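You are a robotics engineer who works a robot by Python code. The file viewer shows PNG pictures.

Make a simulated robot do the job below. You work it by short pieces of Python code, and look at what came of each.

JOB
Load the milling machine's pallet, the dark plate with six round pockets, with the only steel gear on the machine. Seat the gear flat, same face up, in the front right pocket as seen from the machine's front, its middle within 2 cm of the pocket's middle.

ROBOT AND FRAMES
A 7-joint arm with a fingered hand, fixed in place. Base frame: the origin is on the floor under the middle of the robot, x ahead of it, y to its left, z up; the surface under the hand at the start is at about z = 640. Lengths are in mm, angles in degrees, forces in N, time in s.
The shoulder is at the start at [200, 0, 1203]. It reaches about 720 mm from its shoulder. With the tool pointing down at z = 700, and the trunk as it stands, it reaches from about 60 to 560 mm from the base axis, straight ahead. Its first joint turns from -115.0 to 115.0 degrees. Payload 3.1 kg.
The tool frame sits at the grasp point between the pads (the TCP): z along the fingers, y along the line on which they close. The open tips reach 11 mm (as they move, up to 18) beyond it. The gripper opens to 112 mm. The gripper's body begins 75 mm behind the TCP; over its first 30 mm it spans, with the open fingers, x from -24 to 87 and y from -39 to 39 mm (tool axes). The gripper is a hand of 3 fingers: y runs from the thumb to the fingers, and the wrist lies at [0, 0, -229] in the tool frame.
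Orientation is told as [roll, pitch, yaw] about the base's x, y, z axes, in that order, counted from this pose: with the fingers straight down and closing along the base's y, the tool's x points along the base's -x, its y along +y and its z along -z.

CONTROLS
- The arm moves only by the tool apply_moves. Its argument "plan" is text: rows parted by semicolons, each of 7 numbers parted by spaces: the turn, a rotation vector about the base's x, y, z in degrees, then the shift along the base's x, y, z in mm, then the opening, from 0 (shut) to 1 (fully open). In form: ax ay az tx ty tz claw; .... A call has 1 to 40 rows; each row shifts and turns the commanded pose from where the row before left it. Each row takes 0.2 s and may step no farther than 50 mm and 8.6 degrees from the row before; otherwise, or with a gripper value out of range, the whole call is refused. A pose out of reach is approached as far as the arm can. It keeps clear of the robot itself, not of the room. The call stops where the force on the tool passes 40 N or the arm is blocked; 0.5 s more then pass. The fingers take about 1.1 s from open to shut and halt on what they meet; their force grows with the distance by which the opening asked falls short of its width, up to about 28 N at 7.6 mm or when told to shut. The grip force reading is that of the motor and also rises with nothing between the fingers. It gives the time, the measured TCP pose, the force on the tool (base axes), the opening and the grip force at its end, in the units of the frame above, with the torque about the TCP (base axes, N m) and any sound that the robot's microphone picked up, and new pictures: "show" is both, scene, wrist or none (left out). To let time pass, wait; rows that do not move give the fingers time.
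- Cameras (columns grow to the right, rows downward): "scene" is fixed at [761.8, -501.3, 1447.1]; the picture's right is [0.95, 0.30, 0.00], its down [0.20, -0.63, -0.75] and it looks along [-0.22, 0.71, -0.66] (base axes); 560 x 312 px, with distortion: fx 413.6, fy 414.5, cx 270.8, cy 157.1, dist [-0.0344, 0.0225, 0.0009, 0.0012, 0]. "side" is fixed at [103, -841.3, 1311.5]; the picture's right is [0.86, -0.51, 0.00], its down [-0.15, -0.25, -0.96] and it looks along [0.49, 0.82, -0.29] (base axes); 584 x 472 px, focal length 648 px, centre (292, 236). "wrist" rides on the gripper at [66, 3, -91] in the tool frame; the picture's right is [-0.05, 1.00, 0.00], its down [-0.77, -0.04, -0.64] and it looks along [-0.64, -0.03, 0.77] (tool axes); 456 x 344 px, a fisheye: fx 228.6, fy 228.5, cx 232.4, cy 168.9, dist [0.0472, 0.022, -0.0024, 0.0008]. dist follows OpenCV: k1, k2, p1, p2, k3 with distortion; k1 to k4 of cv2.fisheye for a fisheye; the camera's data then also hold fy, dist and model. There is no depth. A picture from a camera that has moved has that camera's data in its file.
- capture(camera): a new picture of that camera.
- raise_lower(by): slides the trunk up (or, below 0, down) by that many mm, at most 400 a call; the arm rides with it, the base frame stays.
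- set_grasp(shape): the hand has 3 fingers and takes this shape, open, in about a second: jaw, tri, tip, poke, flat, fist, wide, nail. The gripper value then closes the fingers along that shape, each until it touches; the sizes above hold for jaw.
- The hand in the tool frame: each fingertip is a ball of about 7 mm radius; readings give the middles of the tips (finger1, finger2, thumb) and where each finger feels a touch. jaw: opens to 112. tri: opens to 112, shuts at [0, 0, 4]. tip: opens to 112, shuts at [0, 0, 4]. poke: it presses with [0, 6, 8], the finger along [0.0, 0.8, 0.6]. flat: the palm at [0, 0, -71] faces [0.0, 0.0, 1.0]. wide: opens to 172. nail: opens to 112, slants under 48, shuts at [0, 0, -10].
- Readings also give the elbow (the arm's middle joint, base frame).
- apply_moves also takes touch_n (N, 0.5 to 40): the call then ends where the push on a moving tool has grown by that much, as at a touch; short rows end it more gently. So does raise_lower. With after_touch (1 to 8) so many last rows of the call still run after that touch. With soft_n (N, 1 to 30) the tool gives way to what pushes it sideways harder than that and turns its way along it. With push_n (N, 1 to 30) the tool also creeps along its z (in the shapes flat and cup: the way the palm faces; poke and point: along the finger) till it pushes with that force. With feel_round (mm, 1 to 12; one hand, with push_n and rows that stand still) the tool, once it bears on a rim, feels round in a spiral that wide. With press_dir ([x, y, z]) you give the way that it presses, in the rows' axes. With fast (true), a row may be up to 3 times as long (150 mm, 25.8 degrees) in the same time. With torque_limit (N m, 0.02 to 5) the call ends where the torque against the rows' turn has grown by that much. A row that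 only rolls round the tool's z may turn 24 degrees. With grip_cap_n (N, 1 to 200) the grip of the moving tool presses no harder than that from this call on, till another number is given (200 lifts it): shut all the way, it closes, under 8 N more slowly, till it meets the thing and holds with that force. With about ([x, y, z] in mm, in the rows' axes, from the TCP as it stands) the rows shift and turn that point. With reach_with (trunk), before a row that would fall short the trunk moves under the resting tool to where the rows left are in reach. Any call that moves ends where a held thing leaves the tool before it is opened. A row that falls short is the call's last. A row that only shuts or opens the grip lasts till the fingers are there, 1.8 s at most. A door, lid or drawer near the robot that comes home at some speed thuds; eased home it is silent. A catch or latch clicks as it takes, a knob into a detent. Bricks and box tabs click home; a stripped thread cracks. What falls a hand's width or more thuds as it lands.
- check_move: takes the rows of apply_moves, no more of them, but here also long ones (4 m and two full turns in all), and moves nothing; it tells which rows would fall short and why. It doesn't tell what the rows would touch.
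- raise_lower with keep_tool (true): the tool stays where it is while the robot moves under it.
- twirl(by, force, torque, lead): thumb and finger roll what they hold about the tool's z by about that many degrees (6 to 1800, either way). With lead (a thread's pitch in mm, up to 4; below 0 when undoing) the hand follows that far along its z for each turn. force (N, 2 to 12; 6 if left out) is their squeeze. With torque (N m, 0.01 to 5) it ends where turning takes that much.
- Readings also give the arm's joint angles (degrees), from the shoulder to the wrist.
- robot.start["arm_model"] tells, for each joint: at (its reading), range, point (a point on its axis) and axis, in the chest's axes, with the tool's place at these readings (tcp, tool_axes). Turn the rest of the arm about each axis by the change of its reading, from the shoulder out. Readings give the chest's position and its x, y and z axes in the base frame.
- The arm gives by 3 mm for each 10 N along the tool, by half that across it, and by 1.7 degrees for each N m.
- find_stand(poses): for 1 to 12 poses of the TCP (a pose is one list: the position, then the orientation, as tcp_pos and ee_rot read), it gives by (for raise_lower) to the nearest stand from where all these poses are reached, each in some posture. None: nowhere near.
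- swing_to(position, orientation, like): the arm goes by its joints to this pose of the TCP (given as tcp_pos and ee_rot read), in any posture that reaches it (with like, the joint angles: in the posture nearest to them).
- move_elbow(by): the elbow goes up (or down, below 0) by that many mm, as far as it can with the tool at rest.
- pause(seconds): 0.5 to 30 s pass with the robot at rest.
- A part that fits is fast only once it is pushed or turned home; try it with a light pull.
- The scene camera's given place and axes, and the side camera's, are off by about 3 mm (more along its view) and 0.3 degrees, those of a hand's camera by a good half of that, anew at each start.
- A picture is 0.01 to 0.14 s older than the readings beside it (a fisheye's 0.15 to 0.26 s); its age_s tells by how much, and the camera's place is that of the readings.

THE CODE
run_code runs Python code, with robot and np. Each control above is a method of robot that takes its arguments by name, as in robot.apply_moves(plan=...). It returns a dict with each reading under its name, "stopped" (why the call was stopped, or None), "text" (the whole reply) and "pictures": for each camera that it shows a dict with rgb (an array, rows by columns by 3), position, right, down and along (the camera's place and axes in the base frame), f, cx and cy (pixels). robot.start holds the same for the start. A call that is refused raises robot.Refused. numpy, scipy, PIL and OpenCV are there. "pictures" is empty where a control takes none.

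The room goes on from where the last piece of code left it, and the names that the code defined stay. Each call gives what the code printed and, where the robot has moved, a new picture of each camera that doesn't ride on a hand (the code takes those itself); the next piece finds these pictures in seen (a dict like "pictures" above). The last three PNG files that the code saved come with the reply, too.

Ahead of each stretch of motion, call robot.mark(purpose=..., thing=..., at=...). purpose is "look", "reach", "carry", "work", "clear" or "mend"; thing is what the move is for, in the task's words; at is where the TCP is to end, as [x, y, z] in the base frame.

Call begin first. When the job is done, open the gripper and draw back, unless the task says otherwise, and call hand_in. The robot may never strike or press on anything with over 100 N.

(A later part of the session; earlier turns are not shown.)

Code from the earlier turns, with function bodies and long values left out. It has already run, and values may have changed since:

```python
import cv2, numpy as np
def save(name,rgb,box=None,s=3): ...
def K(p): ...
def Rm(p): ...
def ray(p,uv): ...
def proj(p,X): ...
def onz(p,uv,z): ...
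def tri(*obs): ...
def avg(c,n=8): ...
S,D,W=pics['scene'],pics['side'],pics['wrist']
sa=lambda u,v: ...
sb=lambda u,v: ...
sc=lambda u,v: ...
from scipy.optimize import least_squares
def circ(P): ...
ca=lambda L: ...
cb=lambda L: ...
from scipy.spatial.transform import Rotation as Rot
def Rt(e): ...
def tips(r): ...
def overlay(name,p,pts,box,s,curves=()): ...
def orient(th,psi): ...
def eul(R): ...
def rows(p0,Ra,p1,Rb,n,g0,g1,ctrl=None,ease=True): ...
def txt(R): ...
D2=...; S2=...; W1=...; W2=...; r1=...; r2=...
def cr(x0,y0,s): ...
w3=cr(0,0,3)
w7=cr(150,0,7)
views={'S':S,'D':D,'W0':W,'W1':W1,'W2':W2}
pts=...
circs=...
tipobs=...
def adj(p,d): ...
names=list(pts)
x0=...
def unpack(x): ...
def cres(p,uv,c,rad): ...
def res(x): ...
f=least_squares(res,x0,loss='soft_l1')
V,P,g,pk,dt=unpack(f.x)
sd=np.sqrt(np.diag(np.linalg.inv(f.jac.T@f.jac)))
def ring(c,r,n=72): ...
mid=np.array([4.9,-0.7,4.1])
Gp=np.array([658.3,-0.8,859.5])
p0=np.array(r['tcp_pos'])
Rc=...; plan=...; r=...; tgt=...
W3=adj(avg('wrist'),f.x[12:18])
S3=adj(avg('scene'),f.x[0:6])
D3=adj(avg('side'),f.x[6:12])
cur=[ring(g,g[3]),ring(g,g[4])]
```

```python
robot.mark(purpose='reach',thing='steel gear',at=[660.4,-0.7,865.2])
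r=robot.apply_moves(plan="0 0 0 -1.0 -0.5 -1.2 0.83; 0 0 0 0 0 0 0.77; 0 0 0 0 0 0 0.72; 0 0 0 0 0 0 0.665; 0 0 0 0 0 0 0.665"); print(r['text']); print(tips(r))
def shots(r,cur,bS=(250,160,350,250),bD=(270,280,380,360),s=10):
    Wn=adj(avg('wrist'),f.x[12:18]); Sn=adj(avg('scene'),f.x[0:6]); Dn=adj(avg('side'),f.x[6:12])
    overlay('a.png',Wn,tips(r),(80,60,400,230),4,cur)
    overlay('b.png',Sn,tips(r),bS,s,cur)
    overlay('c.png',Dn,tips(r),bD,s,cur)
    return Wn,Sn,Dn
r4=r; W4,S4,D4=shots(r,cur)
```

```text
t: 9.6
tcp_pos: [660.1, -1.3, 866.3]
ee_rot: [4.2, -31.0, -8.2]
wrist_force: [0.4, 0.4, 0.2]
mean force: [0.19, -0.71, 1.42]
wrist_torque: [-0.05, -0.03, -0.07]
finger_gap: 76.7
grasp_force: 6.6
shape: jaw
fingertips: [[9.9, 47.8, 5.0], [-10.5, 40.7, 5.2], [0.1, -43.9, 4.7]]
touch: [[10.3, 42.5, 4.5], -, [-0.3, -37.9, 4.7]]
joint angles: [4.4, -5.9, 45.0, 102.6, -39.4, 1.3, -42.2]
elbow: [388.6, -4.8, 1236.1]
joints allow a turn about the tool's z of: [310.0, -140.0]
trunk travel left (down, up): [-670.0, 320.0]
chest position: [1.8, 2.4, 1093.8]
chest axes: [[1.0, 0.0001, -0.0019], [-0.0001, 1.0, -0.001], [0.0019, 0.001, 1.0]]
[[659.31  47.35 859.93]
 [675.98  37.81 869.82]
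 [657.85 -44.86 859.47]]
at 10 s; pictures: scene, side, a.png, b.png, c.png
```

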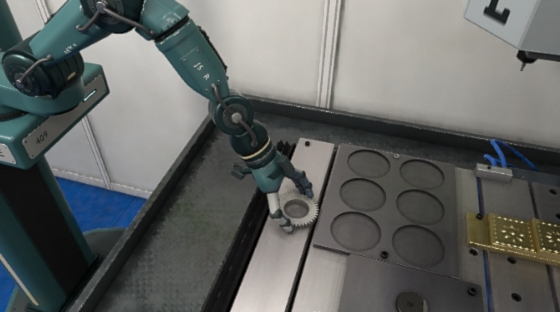

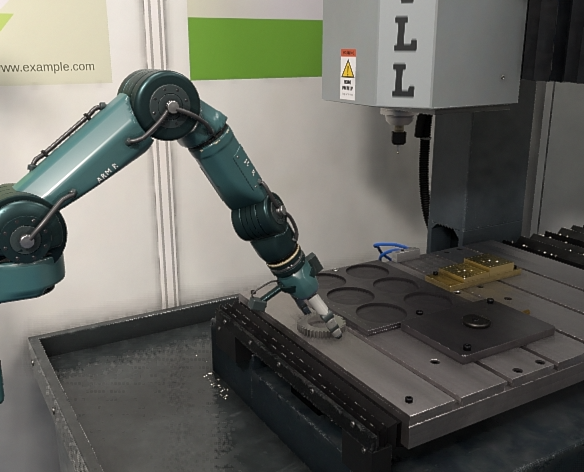

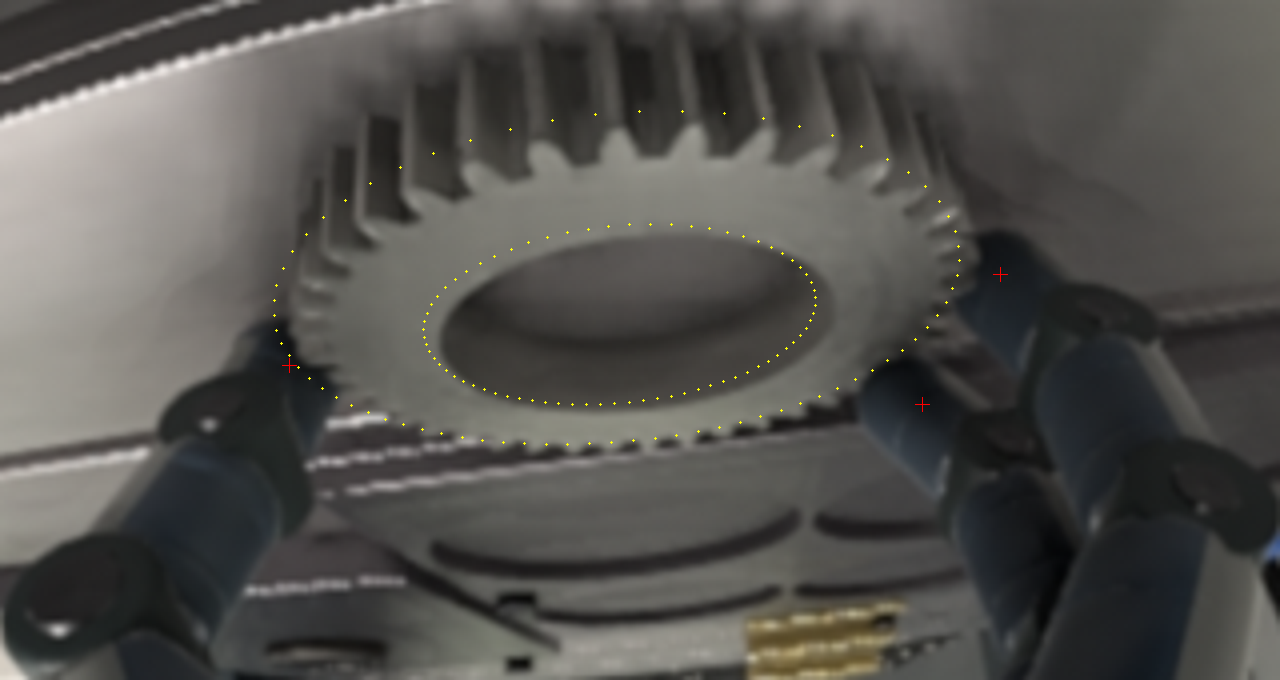

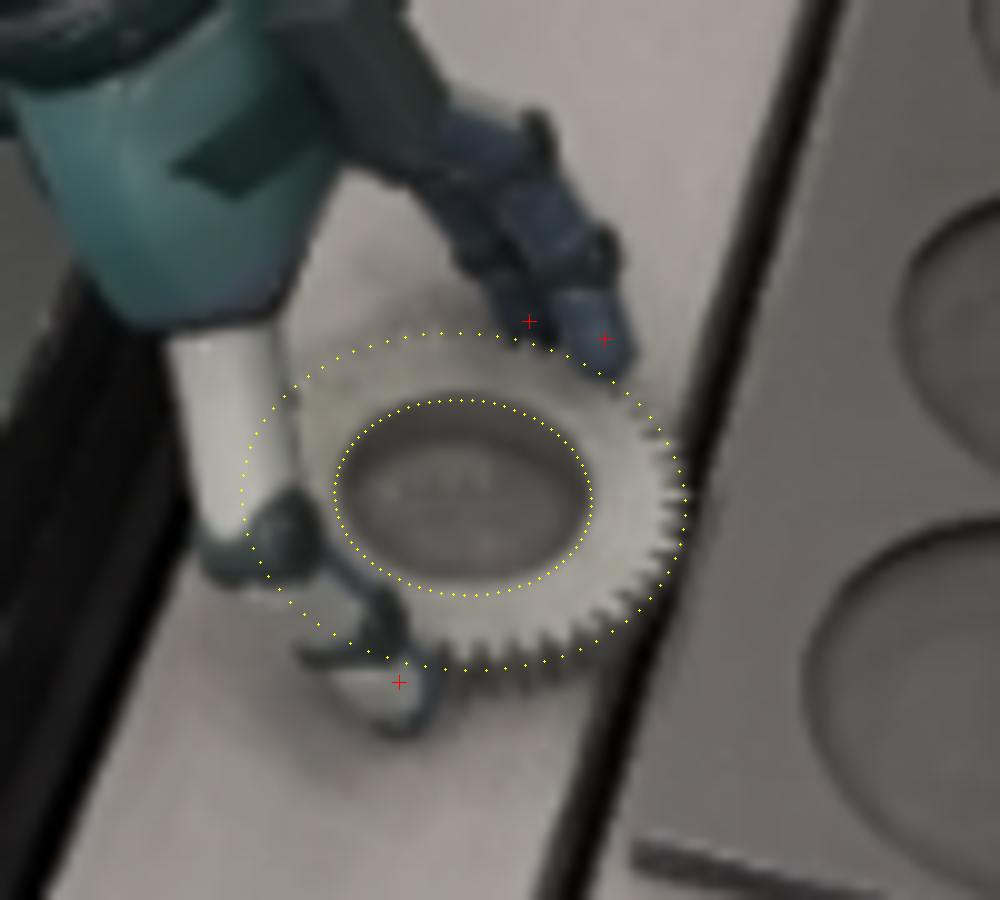

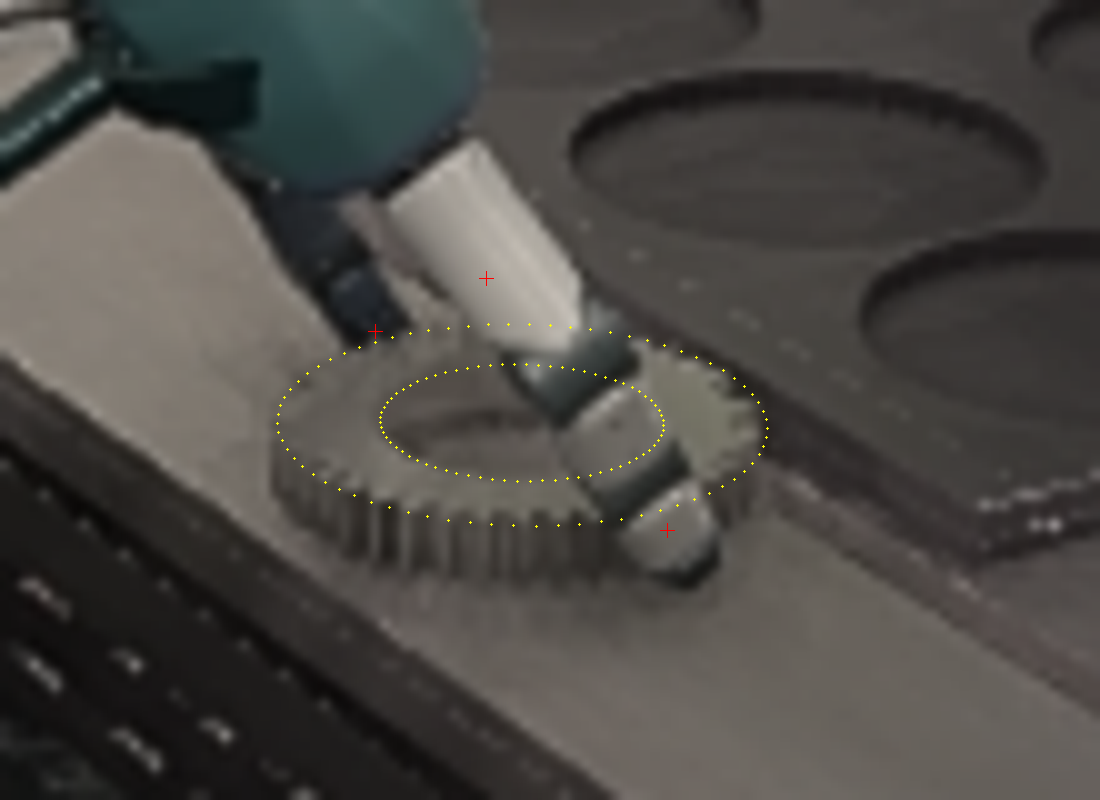

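```python
robot.mark(purpose='carry',thing='steel gear',at=[664,-2,894])
r=robot.apply_moves(plan="0 0 0 0 0 0 0.63; 0 0 0 0 0 3 0.63; 0 0 0 0 0 8 0.63; 0 0 0 1.5 -0.3 10 0.63; 0 0 0 2.5 -0.4 7 0.63"); print(r['text']); print(tips(r))
gh=g[:3]+(np.array(r['tcp_pos'])-r4['tcp_pos'])+[0,3,0]
cur=[ring(gh,g[3]),ring(gh,g[4])]
r5=r; W5,S5,D5=shots(r,cur,bS=(250,150,350,240),bD=(270,270,380,350))
```

```text
t: 11.1
tcp_pos: [664.7, -1.3, 894.1]
ee_rot: [4.2, -31.0, -8.2]
wrist_force: [0.4, -0.6, -3.3]
wrist_torque: [-0.01, 0.0, 0.01]
finger_gap: 72.6
grasp_force: 6.5
shape: jaw
fingertips: [[10.3, 47.3, 4.9], [-10.2, 38.5, 4.6], [0.1, -43.9, 4.7]]
touch: [[10.5, 42.4, 3.6], -, [1.3, -39.1, 2.9]]
joint angles: [17.4, -23.8, 42.1, 98.7, -23.2, 8.7, -54.5]
elbow: [375.1, -20.0, 1249.6]
joints allow a turn about the tool's z of: [290.0, -120.0]
trunk travel left (down, up): [-670.0, 320.0]
chest position: [2.6, 1.0, 1093.2]
chest axes: [[1.0, 0.0, -0.0024], [0.0, 1.0, -0.0008], [0.0024, 0.0008, 1.0]]
[[663.47  46.9  887.58]
 [679.78  35.66 897.84]
 [662.45 -44.86 887.27]]
at 11 s; pictures: scene, side, a.png, b.png, c.png
```

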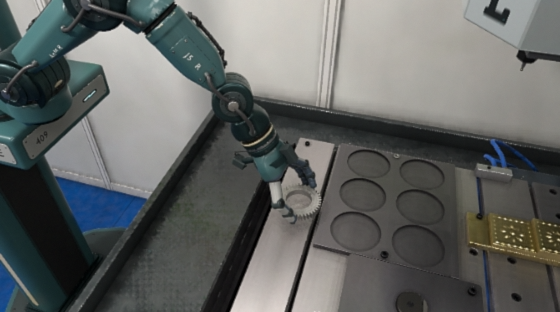

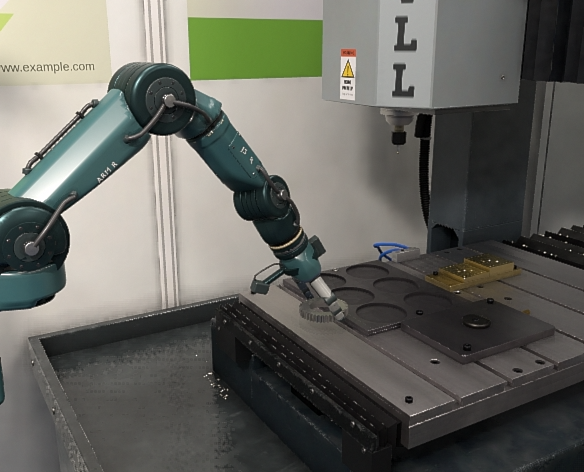

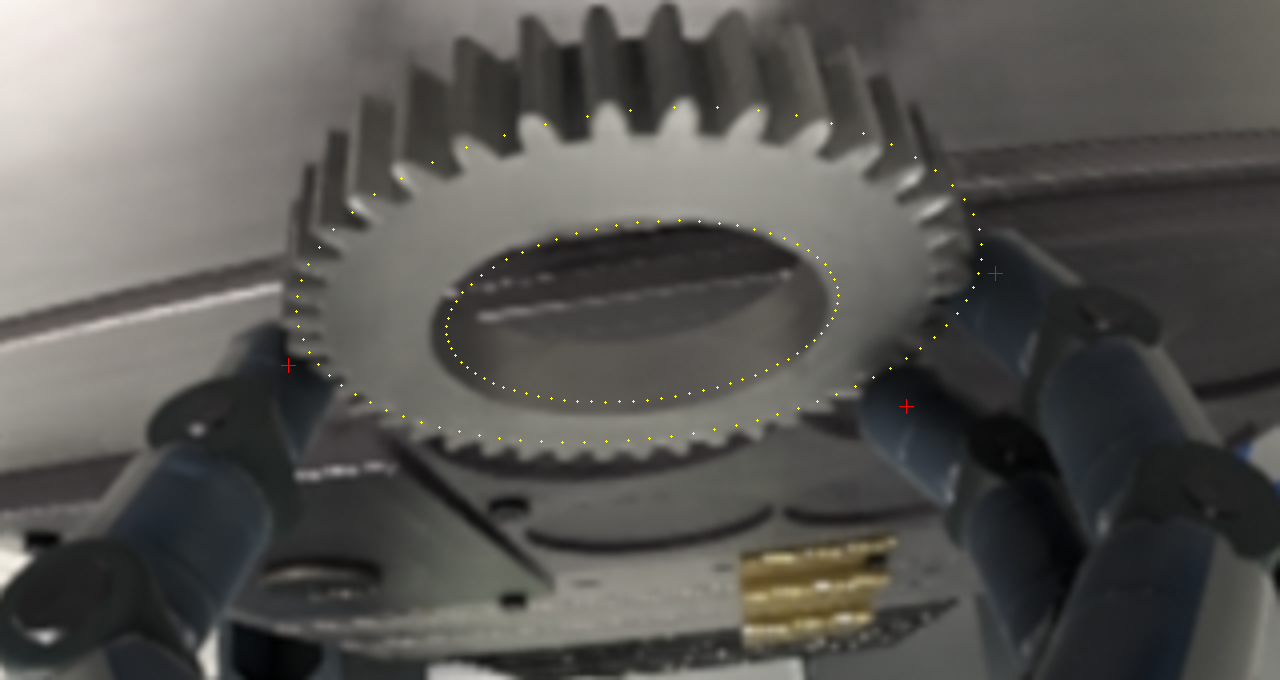

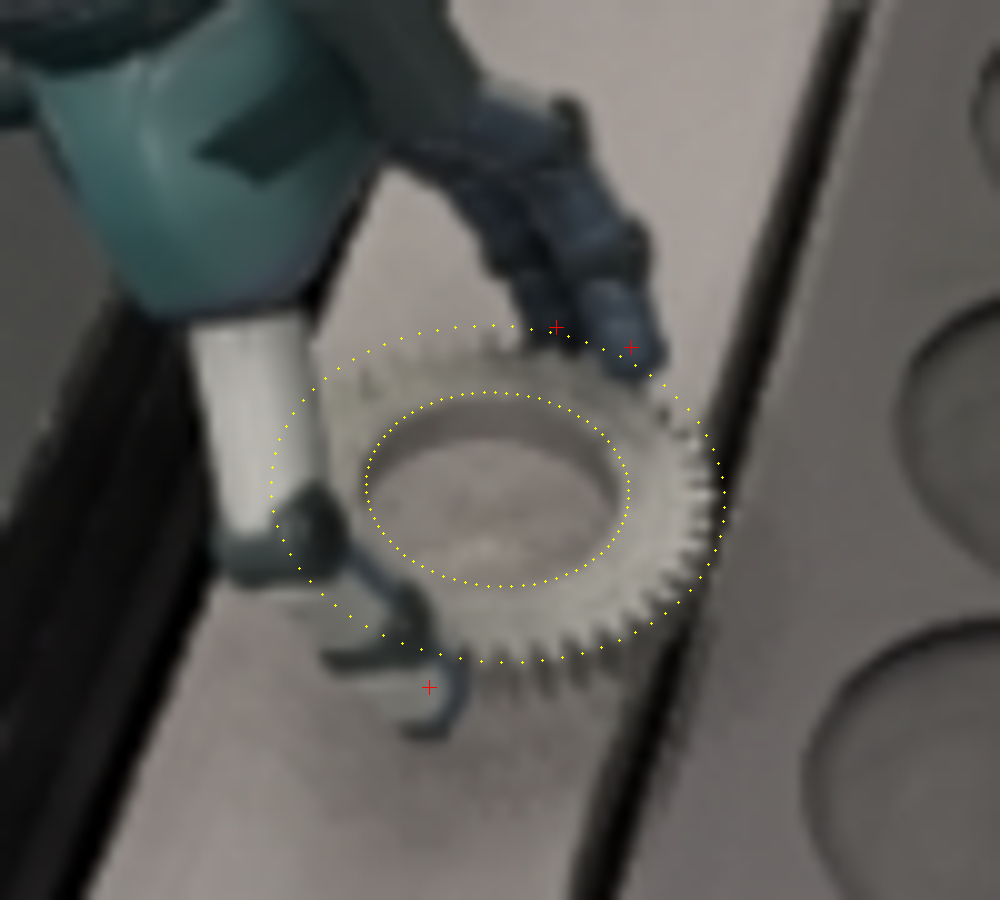

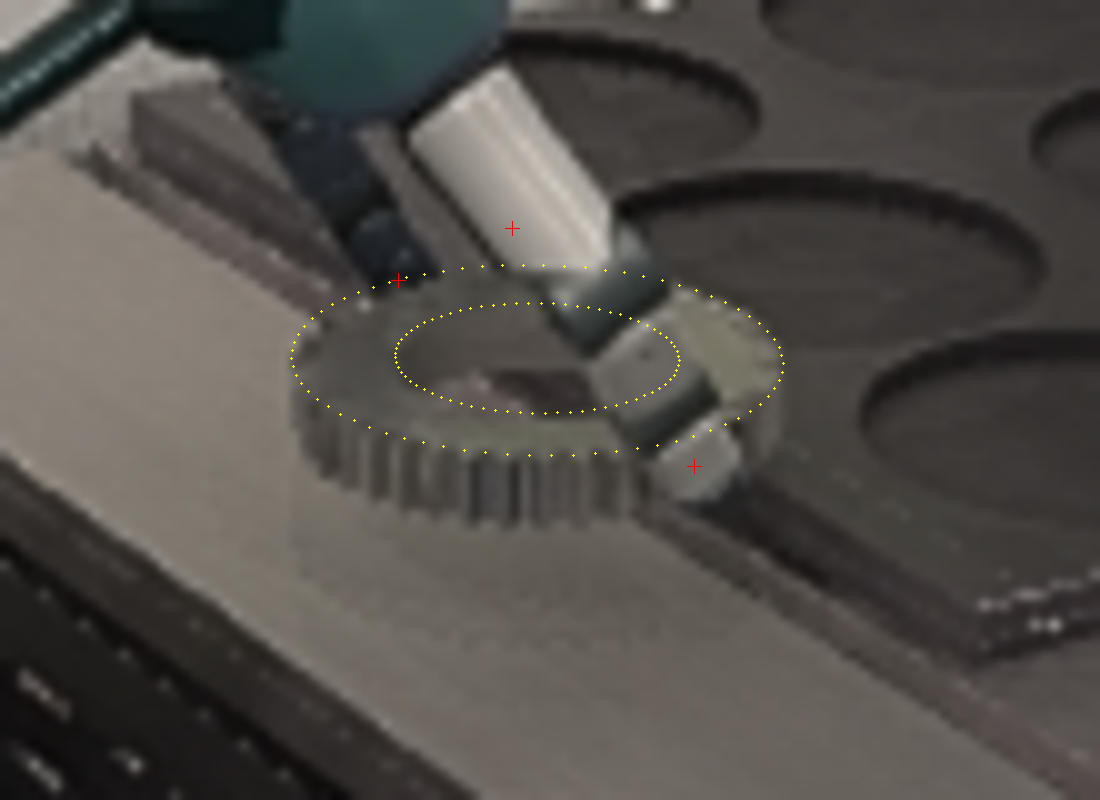

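```python
w4=cr(80,60,4)
def ringp(c,ax,ay,r,n=72,dz=0):
    R=Rot.from_euler('xy',[ax,ay],degrees=True).as_matrix(); return ring([0,0,dz],r,n)@R.T+c
from scipy.spatial import cKDTree
def dist_curve(p,C,uv):
    U=proj(p,C); i=cKDTree(U).query(uv)[1]; t=U[(i+1)%len(U)]-U[i-1]; t/=np.linalg.norm(t,axis=1,keepdims=True); e=np.array(uv)-U[i]
    return e[:,0]*t[:,1]-e[:,1]*t[:,0]
def fitgear(obs,q0):
    def rs(q): return np.concatenate([dist_curve(p,ringp(q[:3],q[3],q[4],rad,720,dz),uv) for p,rad,dz,uv in obs])
    o=least_squares(rs,q0,diff_step=None,x_scale=1); return o.x,np.sqrt(np.mean(o.fun**2))
obsW5=[(g[3],0,w4([(431,330),(620,226),(828,295),(620,412),(490,258),(770,238),(770,374),(480,388)])),
  (g[4],0,w4([(606,101),(684,98),(530,114),(460,136),(398,163),(351,199),(316,231),(760,105),(824,122),(918,168),(948,199),(610,460),(690,454),(528,457),(452,446),(765,433),(826,408)]))]
obs=[(W5,*o) for o in obsW5]
q,e=fitgear(obs,[*gh,0,0]); print(q,e)
obs+=[(S5,g[3],0,cr(250,150,10)([(364,488),(490,397),(621,488),(500,590),(590,425),(585,560),(400,560)])),(D5,g[4],0,cr(270,270,10)([(290,375),(779,355),(520,457),(380,440)]))]
q5,e=fitgear(obs,[*gh,0,0]); print(q5,e)
cur=[ringp(q5[:3],*q5[3:],g[3]),ringp(q5[:3],*q5[3:],g[4]),ringp(q5[:3],*q5[3:],g[4],dz=-11.6)]
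overlay('a.png',W5,[],(80,50,400,230),4,cur); overlay('b.png',S5,[],(250,150,350,240),10,cur); overlay('c.png',D5,[],(270,270,380,350),10,cur)
d=pk[:3]-q5[:3]; print(d)
for dp in (0,2,4):
    print(dp,robot.check_move(plan=f"0 {dp} 0 {d[0]} {d[1]} -5 0.63; 0 0 0 0 0 -18 0.63")['text'])
```

```text
[663.06   0.66 890.11   0.04  -2.96] 0.5221447524104301
[662.65   0.68 890.35   0.04  -2.76] 0.4911451044493658
[108.63 -17.94 -30.3 ]
0 every row is in reach
fingertips at the last pose, as now bent (base frame): [[772.0, 29.0, 864.0], [788.0, 18.0, 874.0], [771.0, -63.0, 864.0]]
2 every row is in reach
fingertips at the last pose, as now bent (base frame): [[772.0, 29.0, 864.0], [789.0, 18.0, 873.0], [771.0, -63.0, 864.0]]
4 every row is in reach
fingertips at the last pose, as now bent (base frame): [[772.0, 29.0, 864.0], [789.0, 18.0, 873.0], [770.0, -63.0, 864.0]]
at 11 s; pictures: scene, side, a.png, b.png, c.png
```

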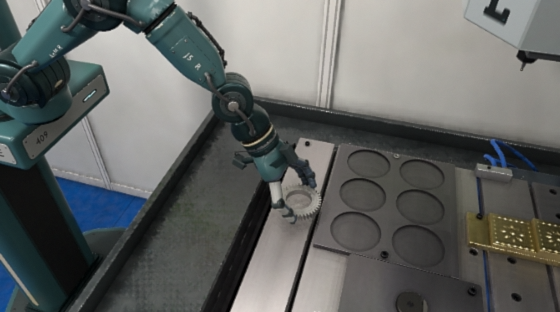

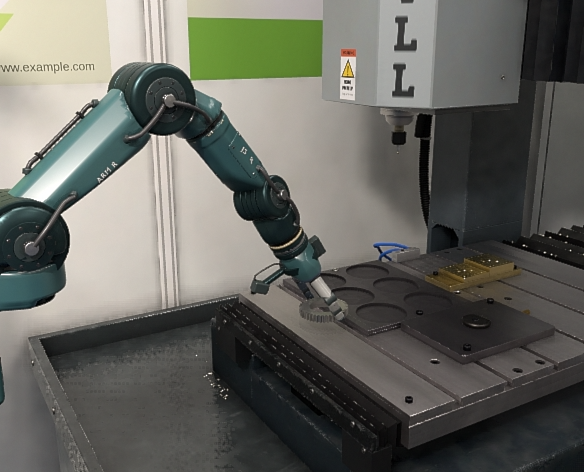

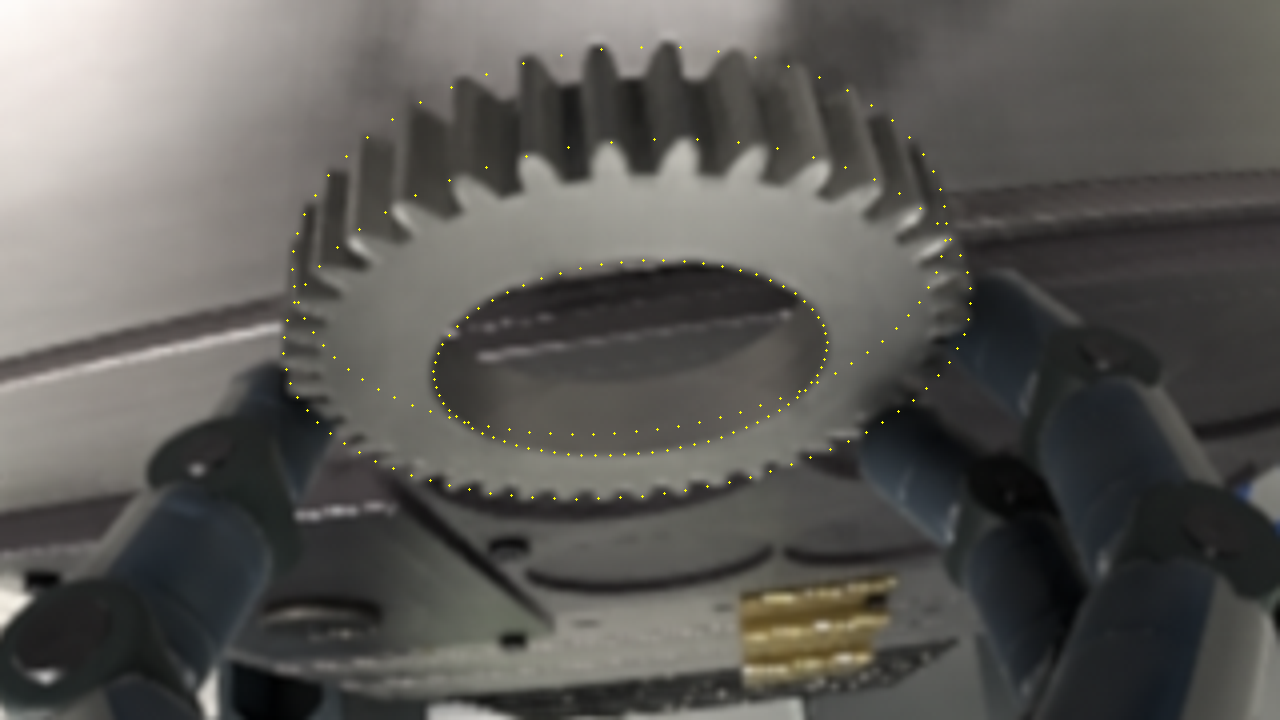

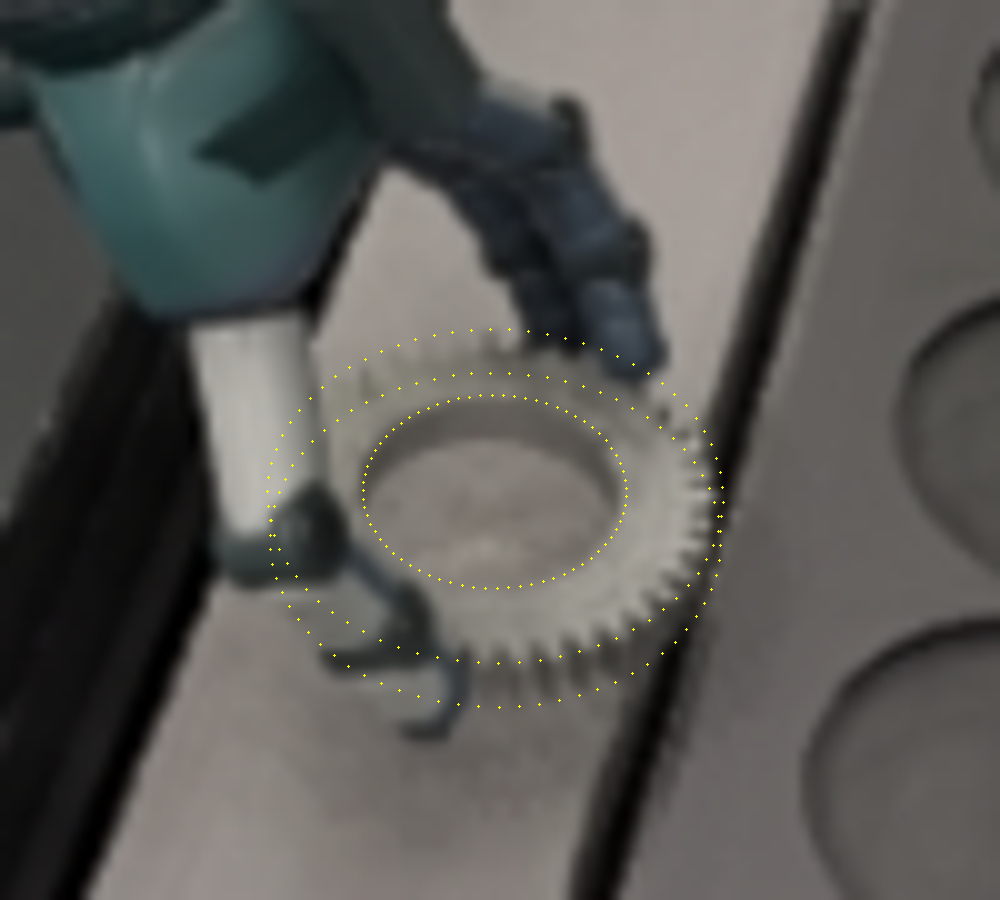

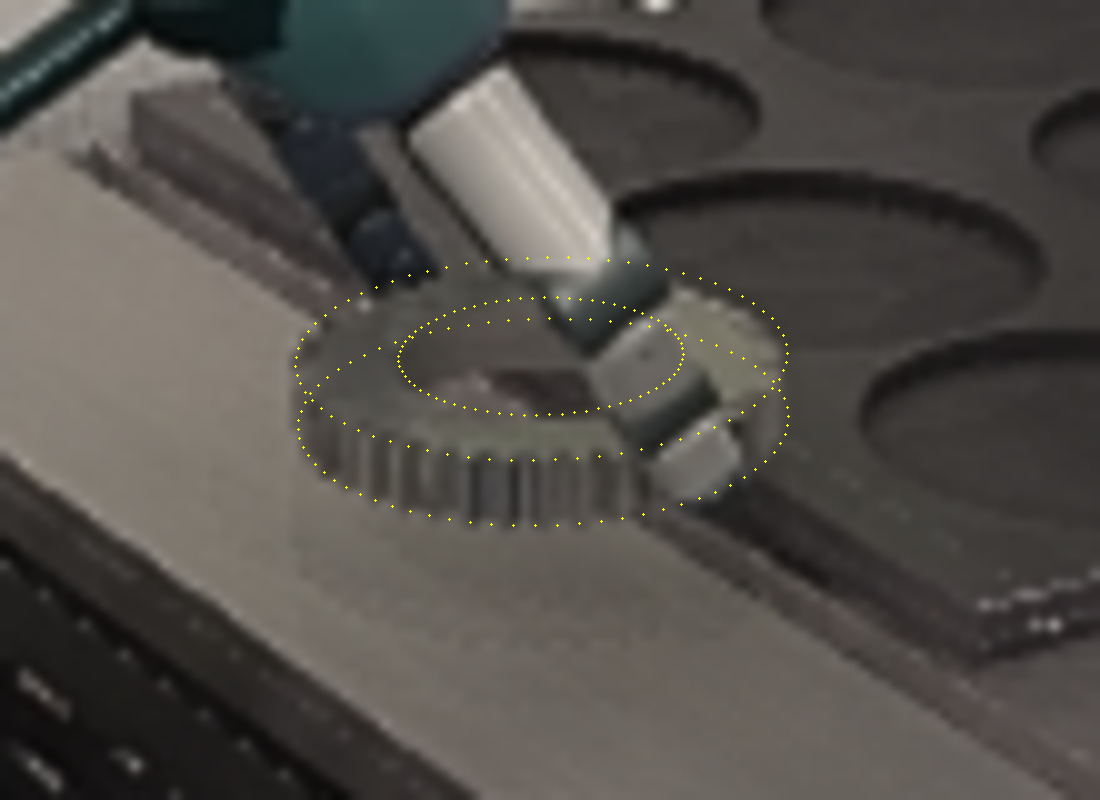

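```python
Rc=Rt(r['ee_rot']); Rn=Rot.from_euler('y',1.7,degrees=True).as_matrix()@Rc
p0=np.array(r['tcp_pos']); off=Rc.T@(q5[:3]-p0)
tgt=np.array([pk[0]-0.2,pk[1],880.0])-Rn@off; print(tgt)
robot.mark(purpose='carry',thing='steel gear',at=[float(tgt[0]),float(tgt[1]),872])
plan=rows(p0,Rc,tgt,Rn,10,0.63,0.63,ctrl=[[p0[0]+45,p0[1]-7,p0[2]+4],[tgt[0],tgt[1],p0[2]+4]])
r=robot.apply_moves(plan=txt(plan)); print(r['text']); print(tips(r))
gh=np.array(r['tcp_pos'])+Rt(r['ee_rot'])@off; print(gh)
cur=[ringp(gh,0,-1.1,g[3]),ringp(gh,0,-1.1,g[4]),ring(pk,pk[3])]
r6=r; W6,S6,D6=shots(r,cur,bS=(305,175,405,265),bD=(325,265,435,345))
```

```text
[773.24 -19.24 883.68]
t: 14.3
tcp_pos: [773.5, -21.9, 882.6]
ee_rot: [4.0, -29.3, -8.1]
wrist_force: [-0.5, 0.5, -2.8]
wrist_torque: [0.0, 0.0, 0.02]
finger_gap: 71.9
grasp_force: 3.7
shape: jaw
fingertips: [[10.5, 46.9, 4.5], [-9.7, 38.3, 4.9], [-0.2, -43.5, 1.7]]
touch: [[10.1, 41.1, 4.7], -, [1.7, -38.8, 2.1]]
joint angles: [10.9, -11.6, 72.9, 37.3, -0.4, 40.0, -82.0]
elbow: [427.4, -23.2, 1130.9]
joints allow a turn about the tool's z of: [260.0, -90.0]
trunk travel left (down, up): [-670.0, 320.0]
chest position: [4.0, 0.9, 1093.6]
chest axes: [[1.0, 0.0, -0.0029], [0.0, 1.0, -0.0008], [0.0029, 0.0008, 1.0]]
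[[771.66  25.94 876.4 ]
 [788.38  14.92 885.41]
 [769.87 -65.09 878.57]]
[771.33 -19.91 878.92]
at 14 s; pictures: scene, side, a.png, b.png, c.png
```

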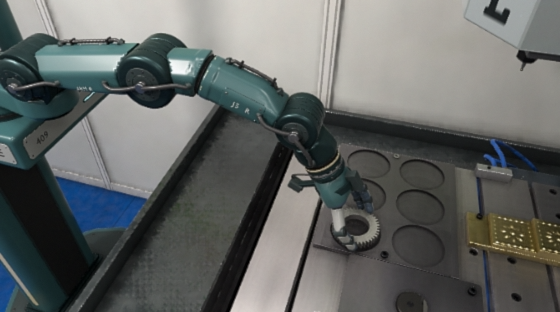

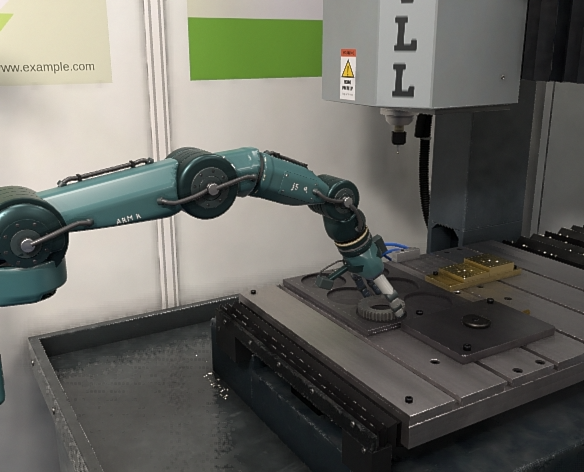

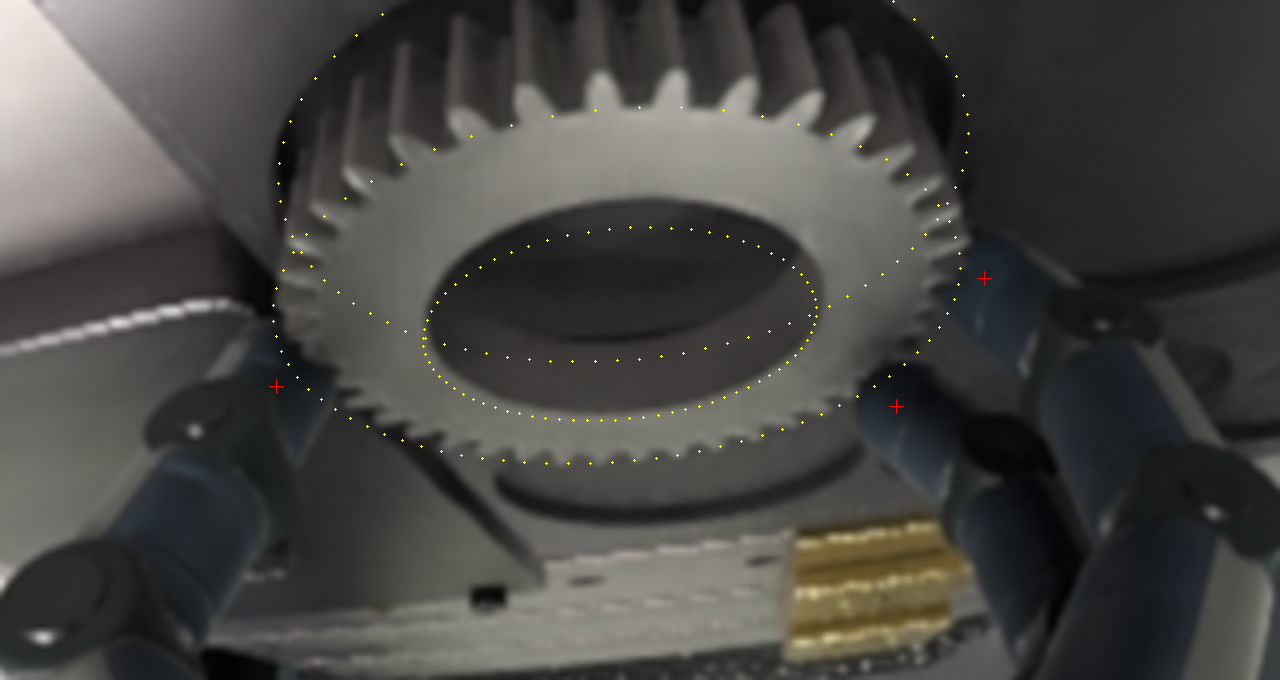

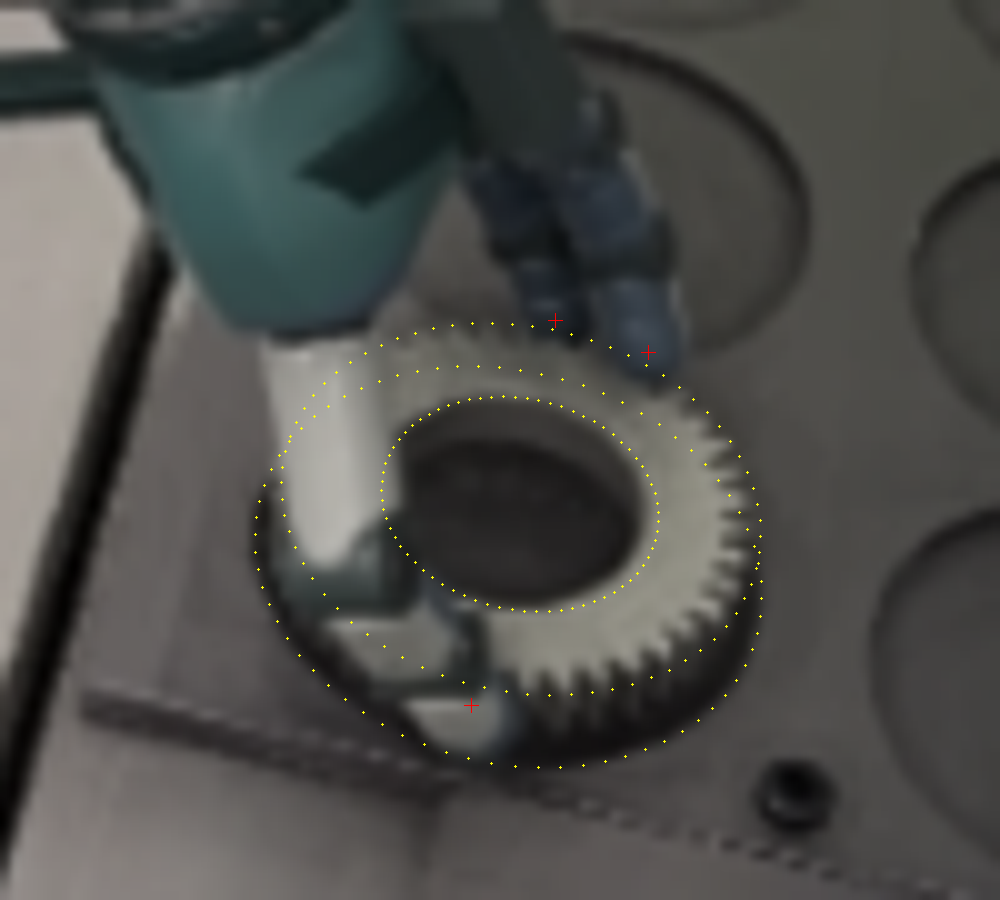

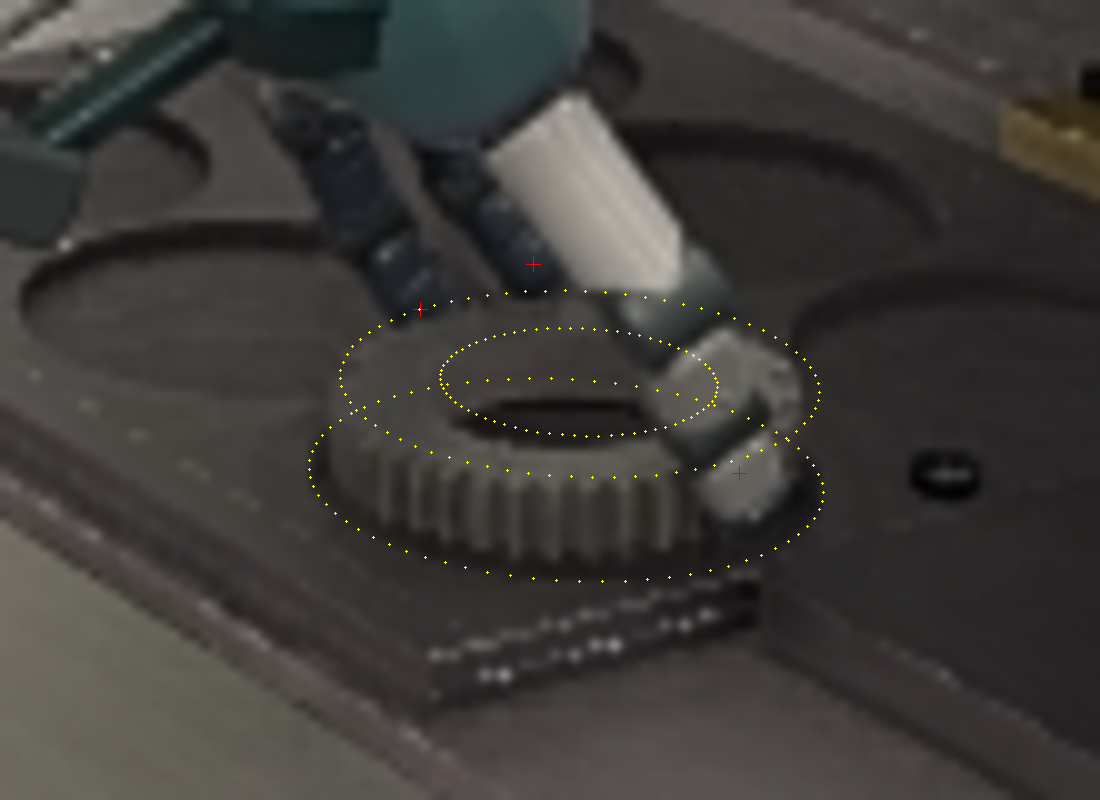

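```python
obsW6=[(g[3],0,w4([(429,320),(640,196),(825,285),(610,413),(480,245),(770,222),(770,365),(480,384)])),
  (g[4],0,w4([(598,71),(676,68),(524,85),(455,108),(395,138),(347,172),(312,207),(752,75),(818,91),(872,117),(912,147),(968,243),(610,463),(690,455),(528,462),(452,452),(765,433),(826,405)]))]
cS=cr(305,175,10); cD=cr(325,265,10)
obs=[(W6,*o) for o in obsW6]
q,e=fitgear(obs,[*gh,0,0]); print('wrist',q,e)
obs2=[(S6,g[3],0,cS([(500,402),(600,432),(643,510),(612,578),(530,601),(440,570),(405,440)])),(S6,g[4],0,cS([(745,555),(700,640),(580,688)])),
 (D6,g[4],-11.6,cD([(560,561),(440,538),(690,548),(335,468)])),(D6,g[4],0,cD([(560,490),(440,467),(330,395)])),(D6,g[3],0,cD([(560,447),(455,420)]))]
q,e=fitgear(obs2,[*gh,0,0]); print('fixed',q,e)
q6,e=fitgear(obs+obs2,[*gh,0,0]); print(q6,e)
cur=[ringp(q6[:3],*q6[3:],g[3]),ringp(q6[:3],*q6[3:],g[4]),ringp(q6[:3],*q6[3:],g[4],dz=-11.6),ring(pk,pk[3])]
W6b=dict(W6); W6b['rgb']=(255*(W6['rgb']/255.)**0.6).astype(np.uint8)
overlay('a.png',W6b,[],(100,10,380,210),5,cur); overlay('b.png',S6,[],(305,175,405,265),10,cur); overlay('c.png',D6,[],(325,265,435,345),10,cur)
```

```text
wrist [770.64 -18.79 877.18  -0.64  -3.84] 0.5072552582434882
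fixed [770.23 -17.74 876.15  -0.8   -2.2 ] 0.5960908529310915
[770.43 -18.78 877.31  -0.63  -3.72] 0.5659778035190358
at 14 s; pictures: a.png, b.png, c.png
```

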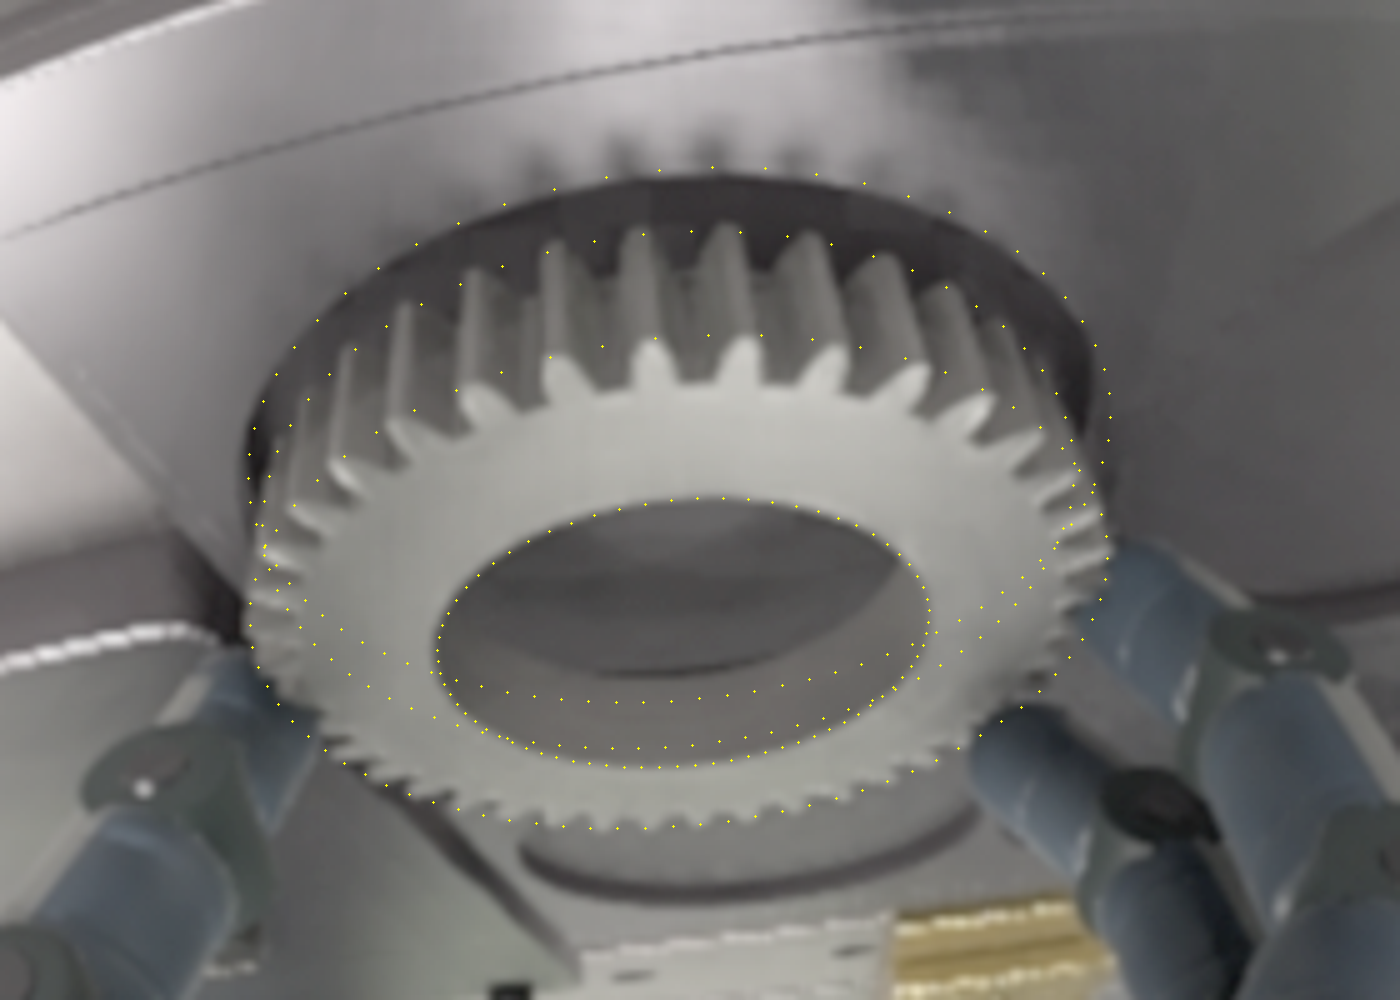

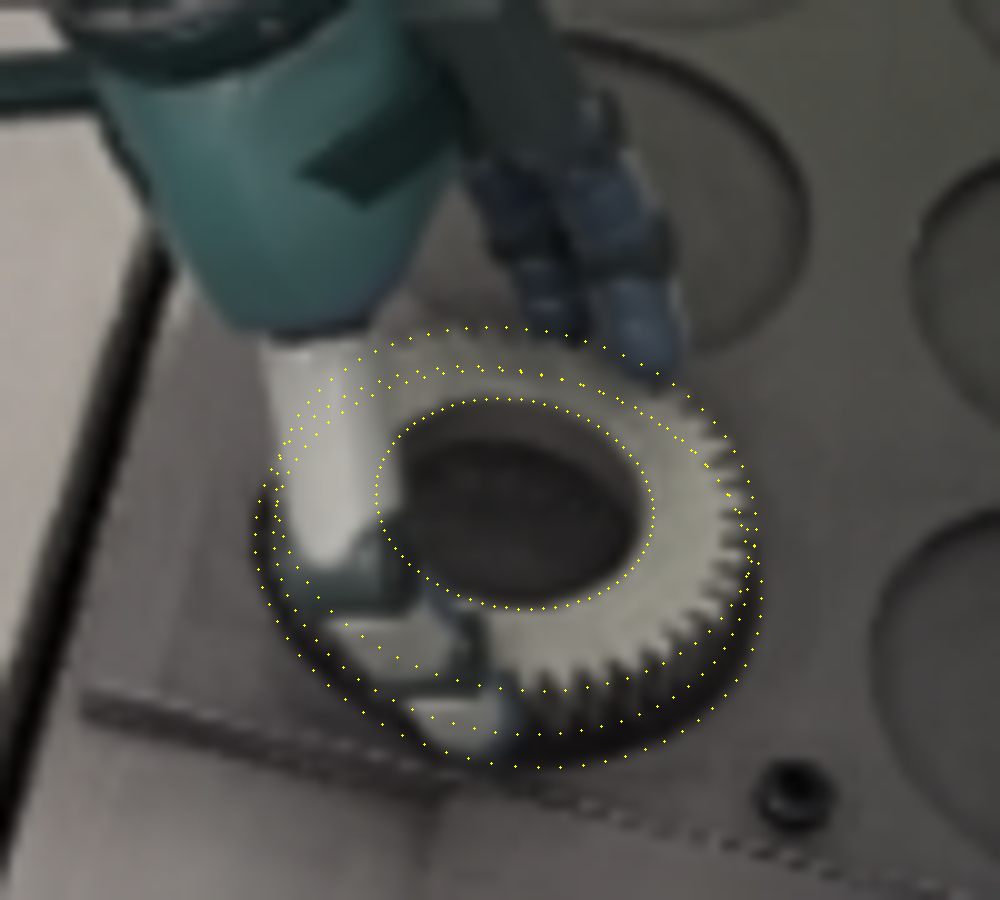

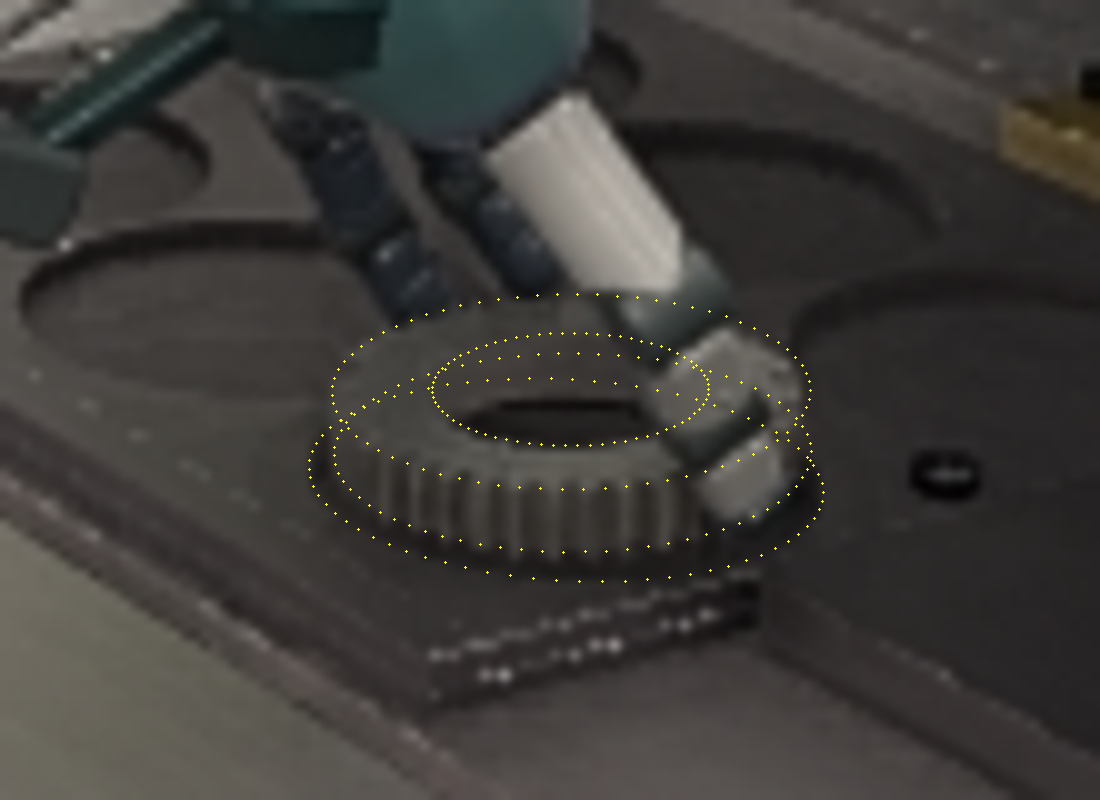

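```python
robot.mark(purpose='carry',thing='steel gear',at=[773.8,-21,872])
r=robot.apply_moves(plan="0 0 0 0.4 0.5 -3.5 0.63; 0 0 0 0 0 -3 0.63; 0 0 0 0 0 -2 0.63; 0 0 0 0 0 -1.5 0.63; 0 0 0 0 0 -1.2 0.63",touch_n=3.5); print(r['text']); print(tips(r))
gs=np.array([pk[0],pk[1],866.6])
cur=[ring(gs,g[3]),ring(gs,g[4]),ring(pk,pk[3])]
r7=r; W7,S7,D7=shots(r,cur,bS=(305,175,405,265),bD=(325,265,435,345))
W7b=dict(W7); W7b['rgb']=(255*(W7['rgb']/255.)**0.6).astype(np.uint8)
overlay('a.png',W7b,[],(100,10,380,210),5,cur)
```

```text
t: 15.8
tcp_pos: [773.3, -17.7, 873.0]
ee_rot: [3.9, -29.4, -8.0]
wrist_force: [-0.1, -0.1, -0.3]
wrist_torque: [-0.03, 0.03, -0.02]
finger_gap: 71.9
grasp_force: 4.4
shape: jaw
fingertips: [[10.5, 46.9, 4.5], [-10.5, 39.8, 5.4], [-0.2, -43.5, 1.7]]
touch: [[10.0, 43.0, 5.9], -, [1.8, -40.4, 5.0]]
joint angles: [10.5, -11.2, 74.6, 36.6, -0.5, 39.0, -81.8]
elbow: [435.2, -21.4, 1123.3]
joints allow a turn about the tool's z of: [260.0, -90.0]
trunk travel left (down, up): [-670.0, 320.0]
chest position: [3.5, 0.9, 1093.7]
chest axes: [[1.0, 0.0, -0.0024], [0.0, 1.0, -0.0009], [0.0024, 0.0009, 1.0]]
[[771.43  30.12 866.71]
 [789.24  20.53 875.82]
 [769.71 -60.9  869.04]]
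at 16 s; pictures: scene, side, b.png, c.png, a.png
```

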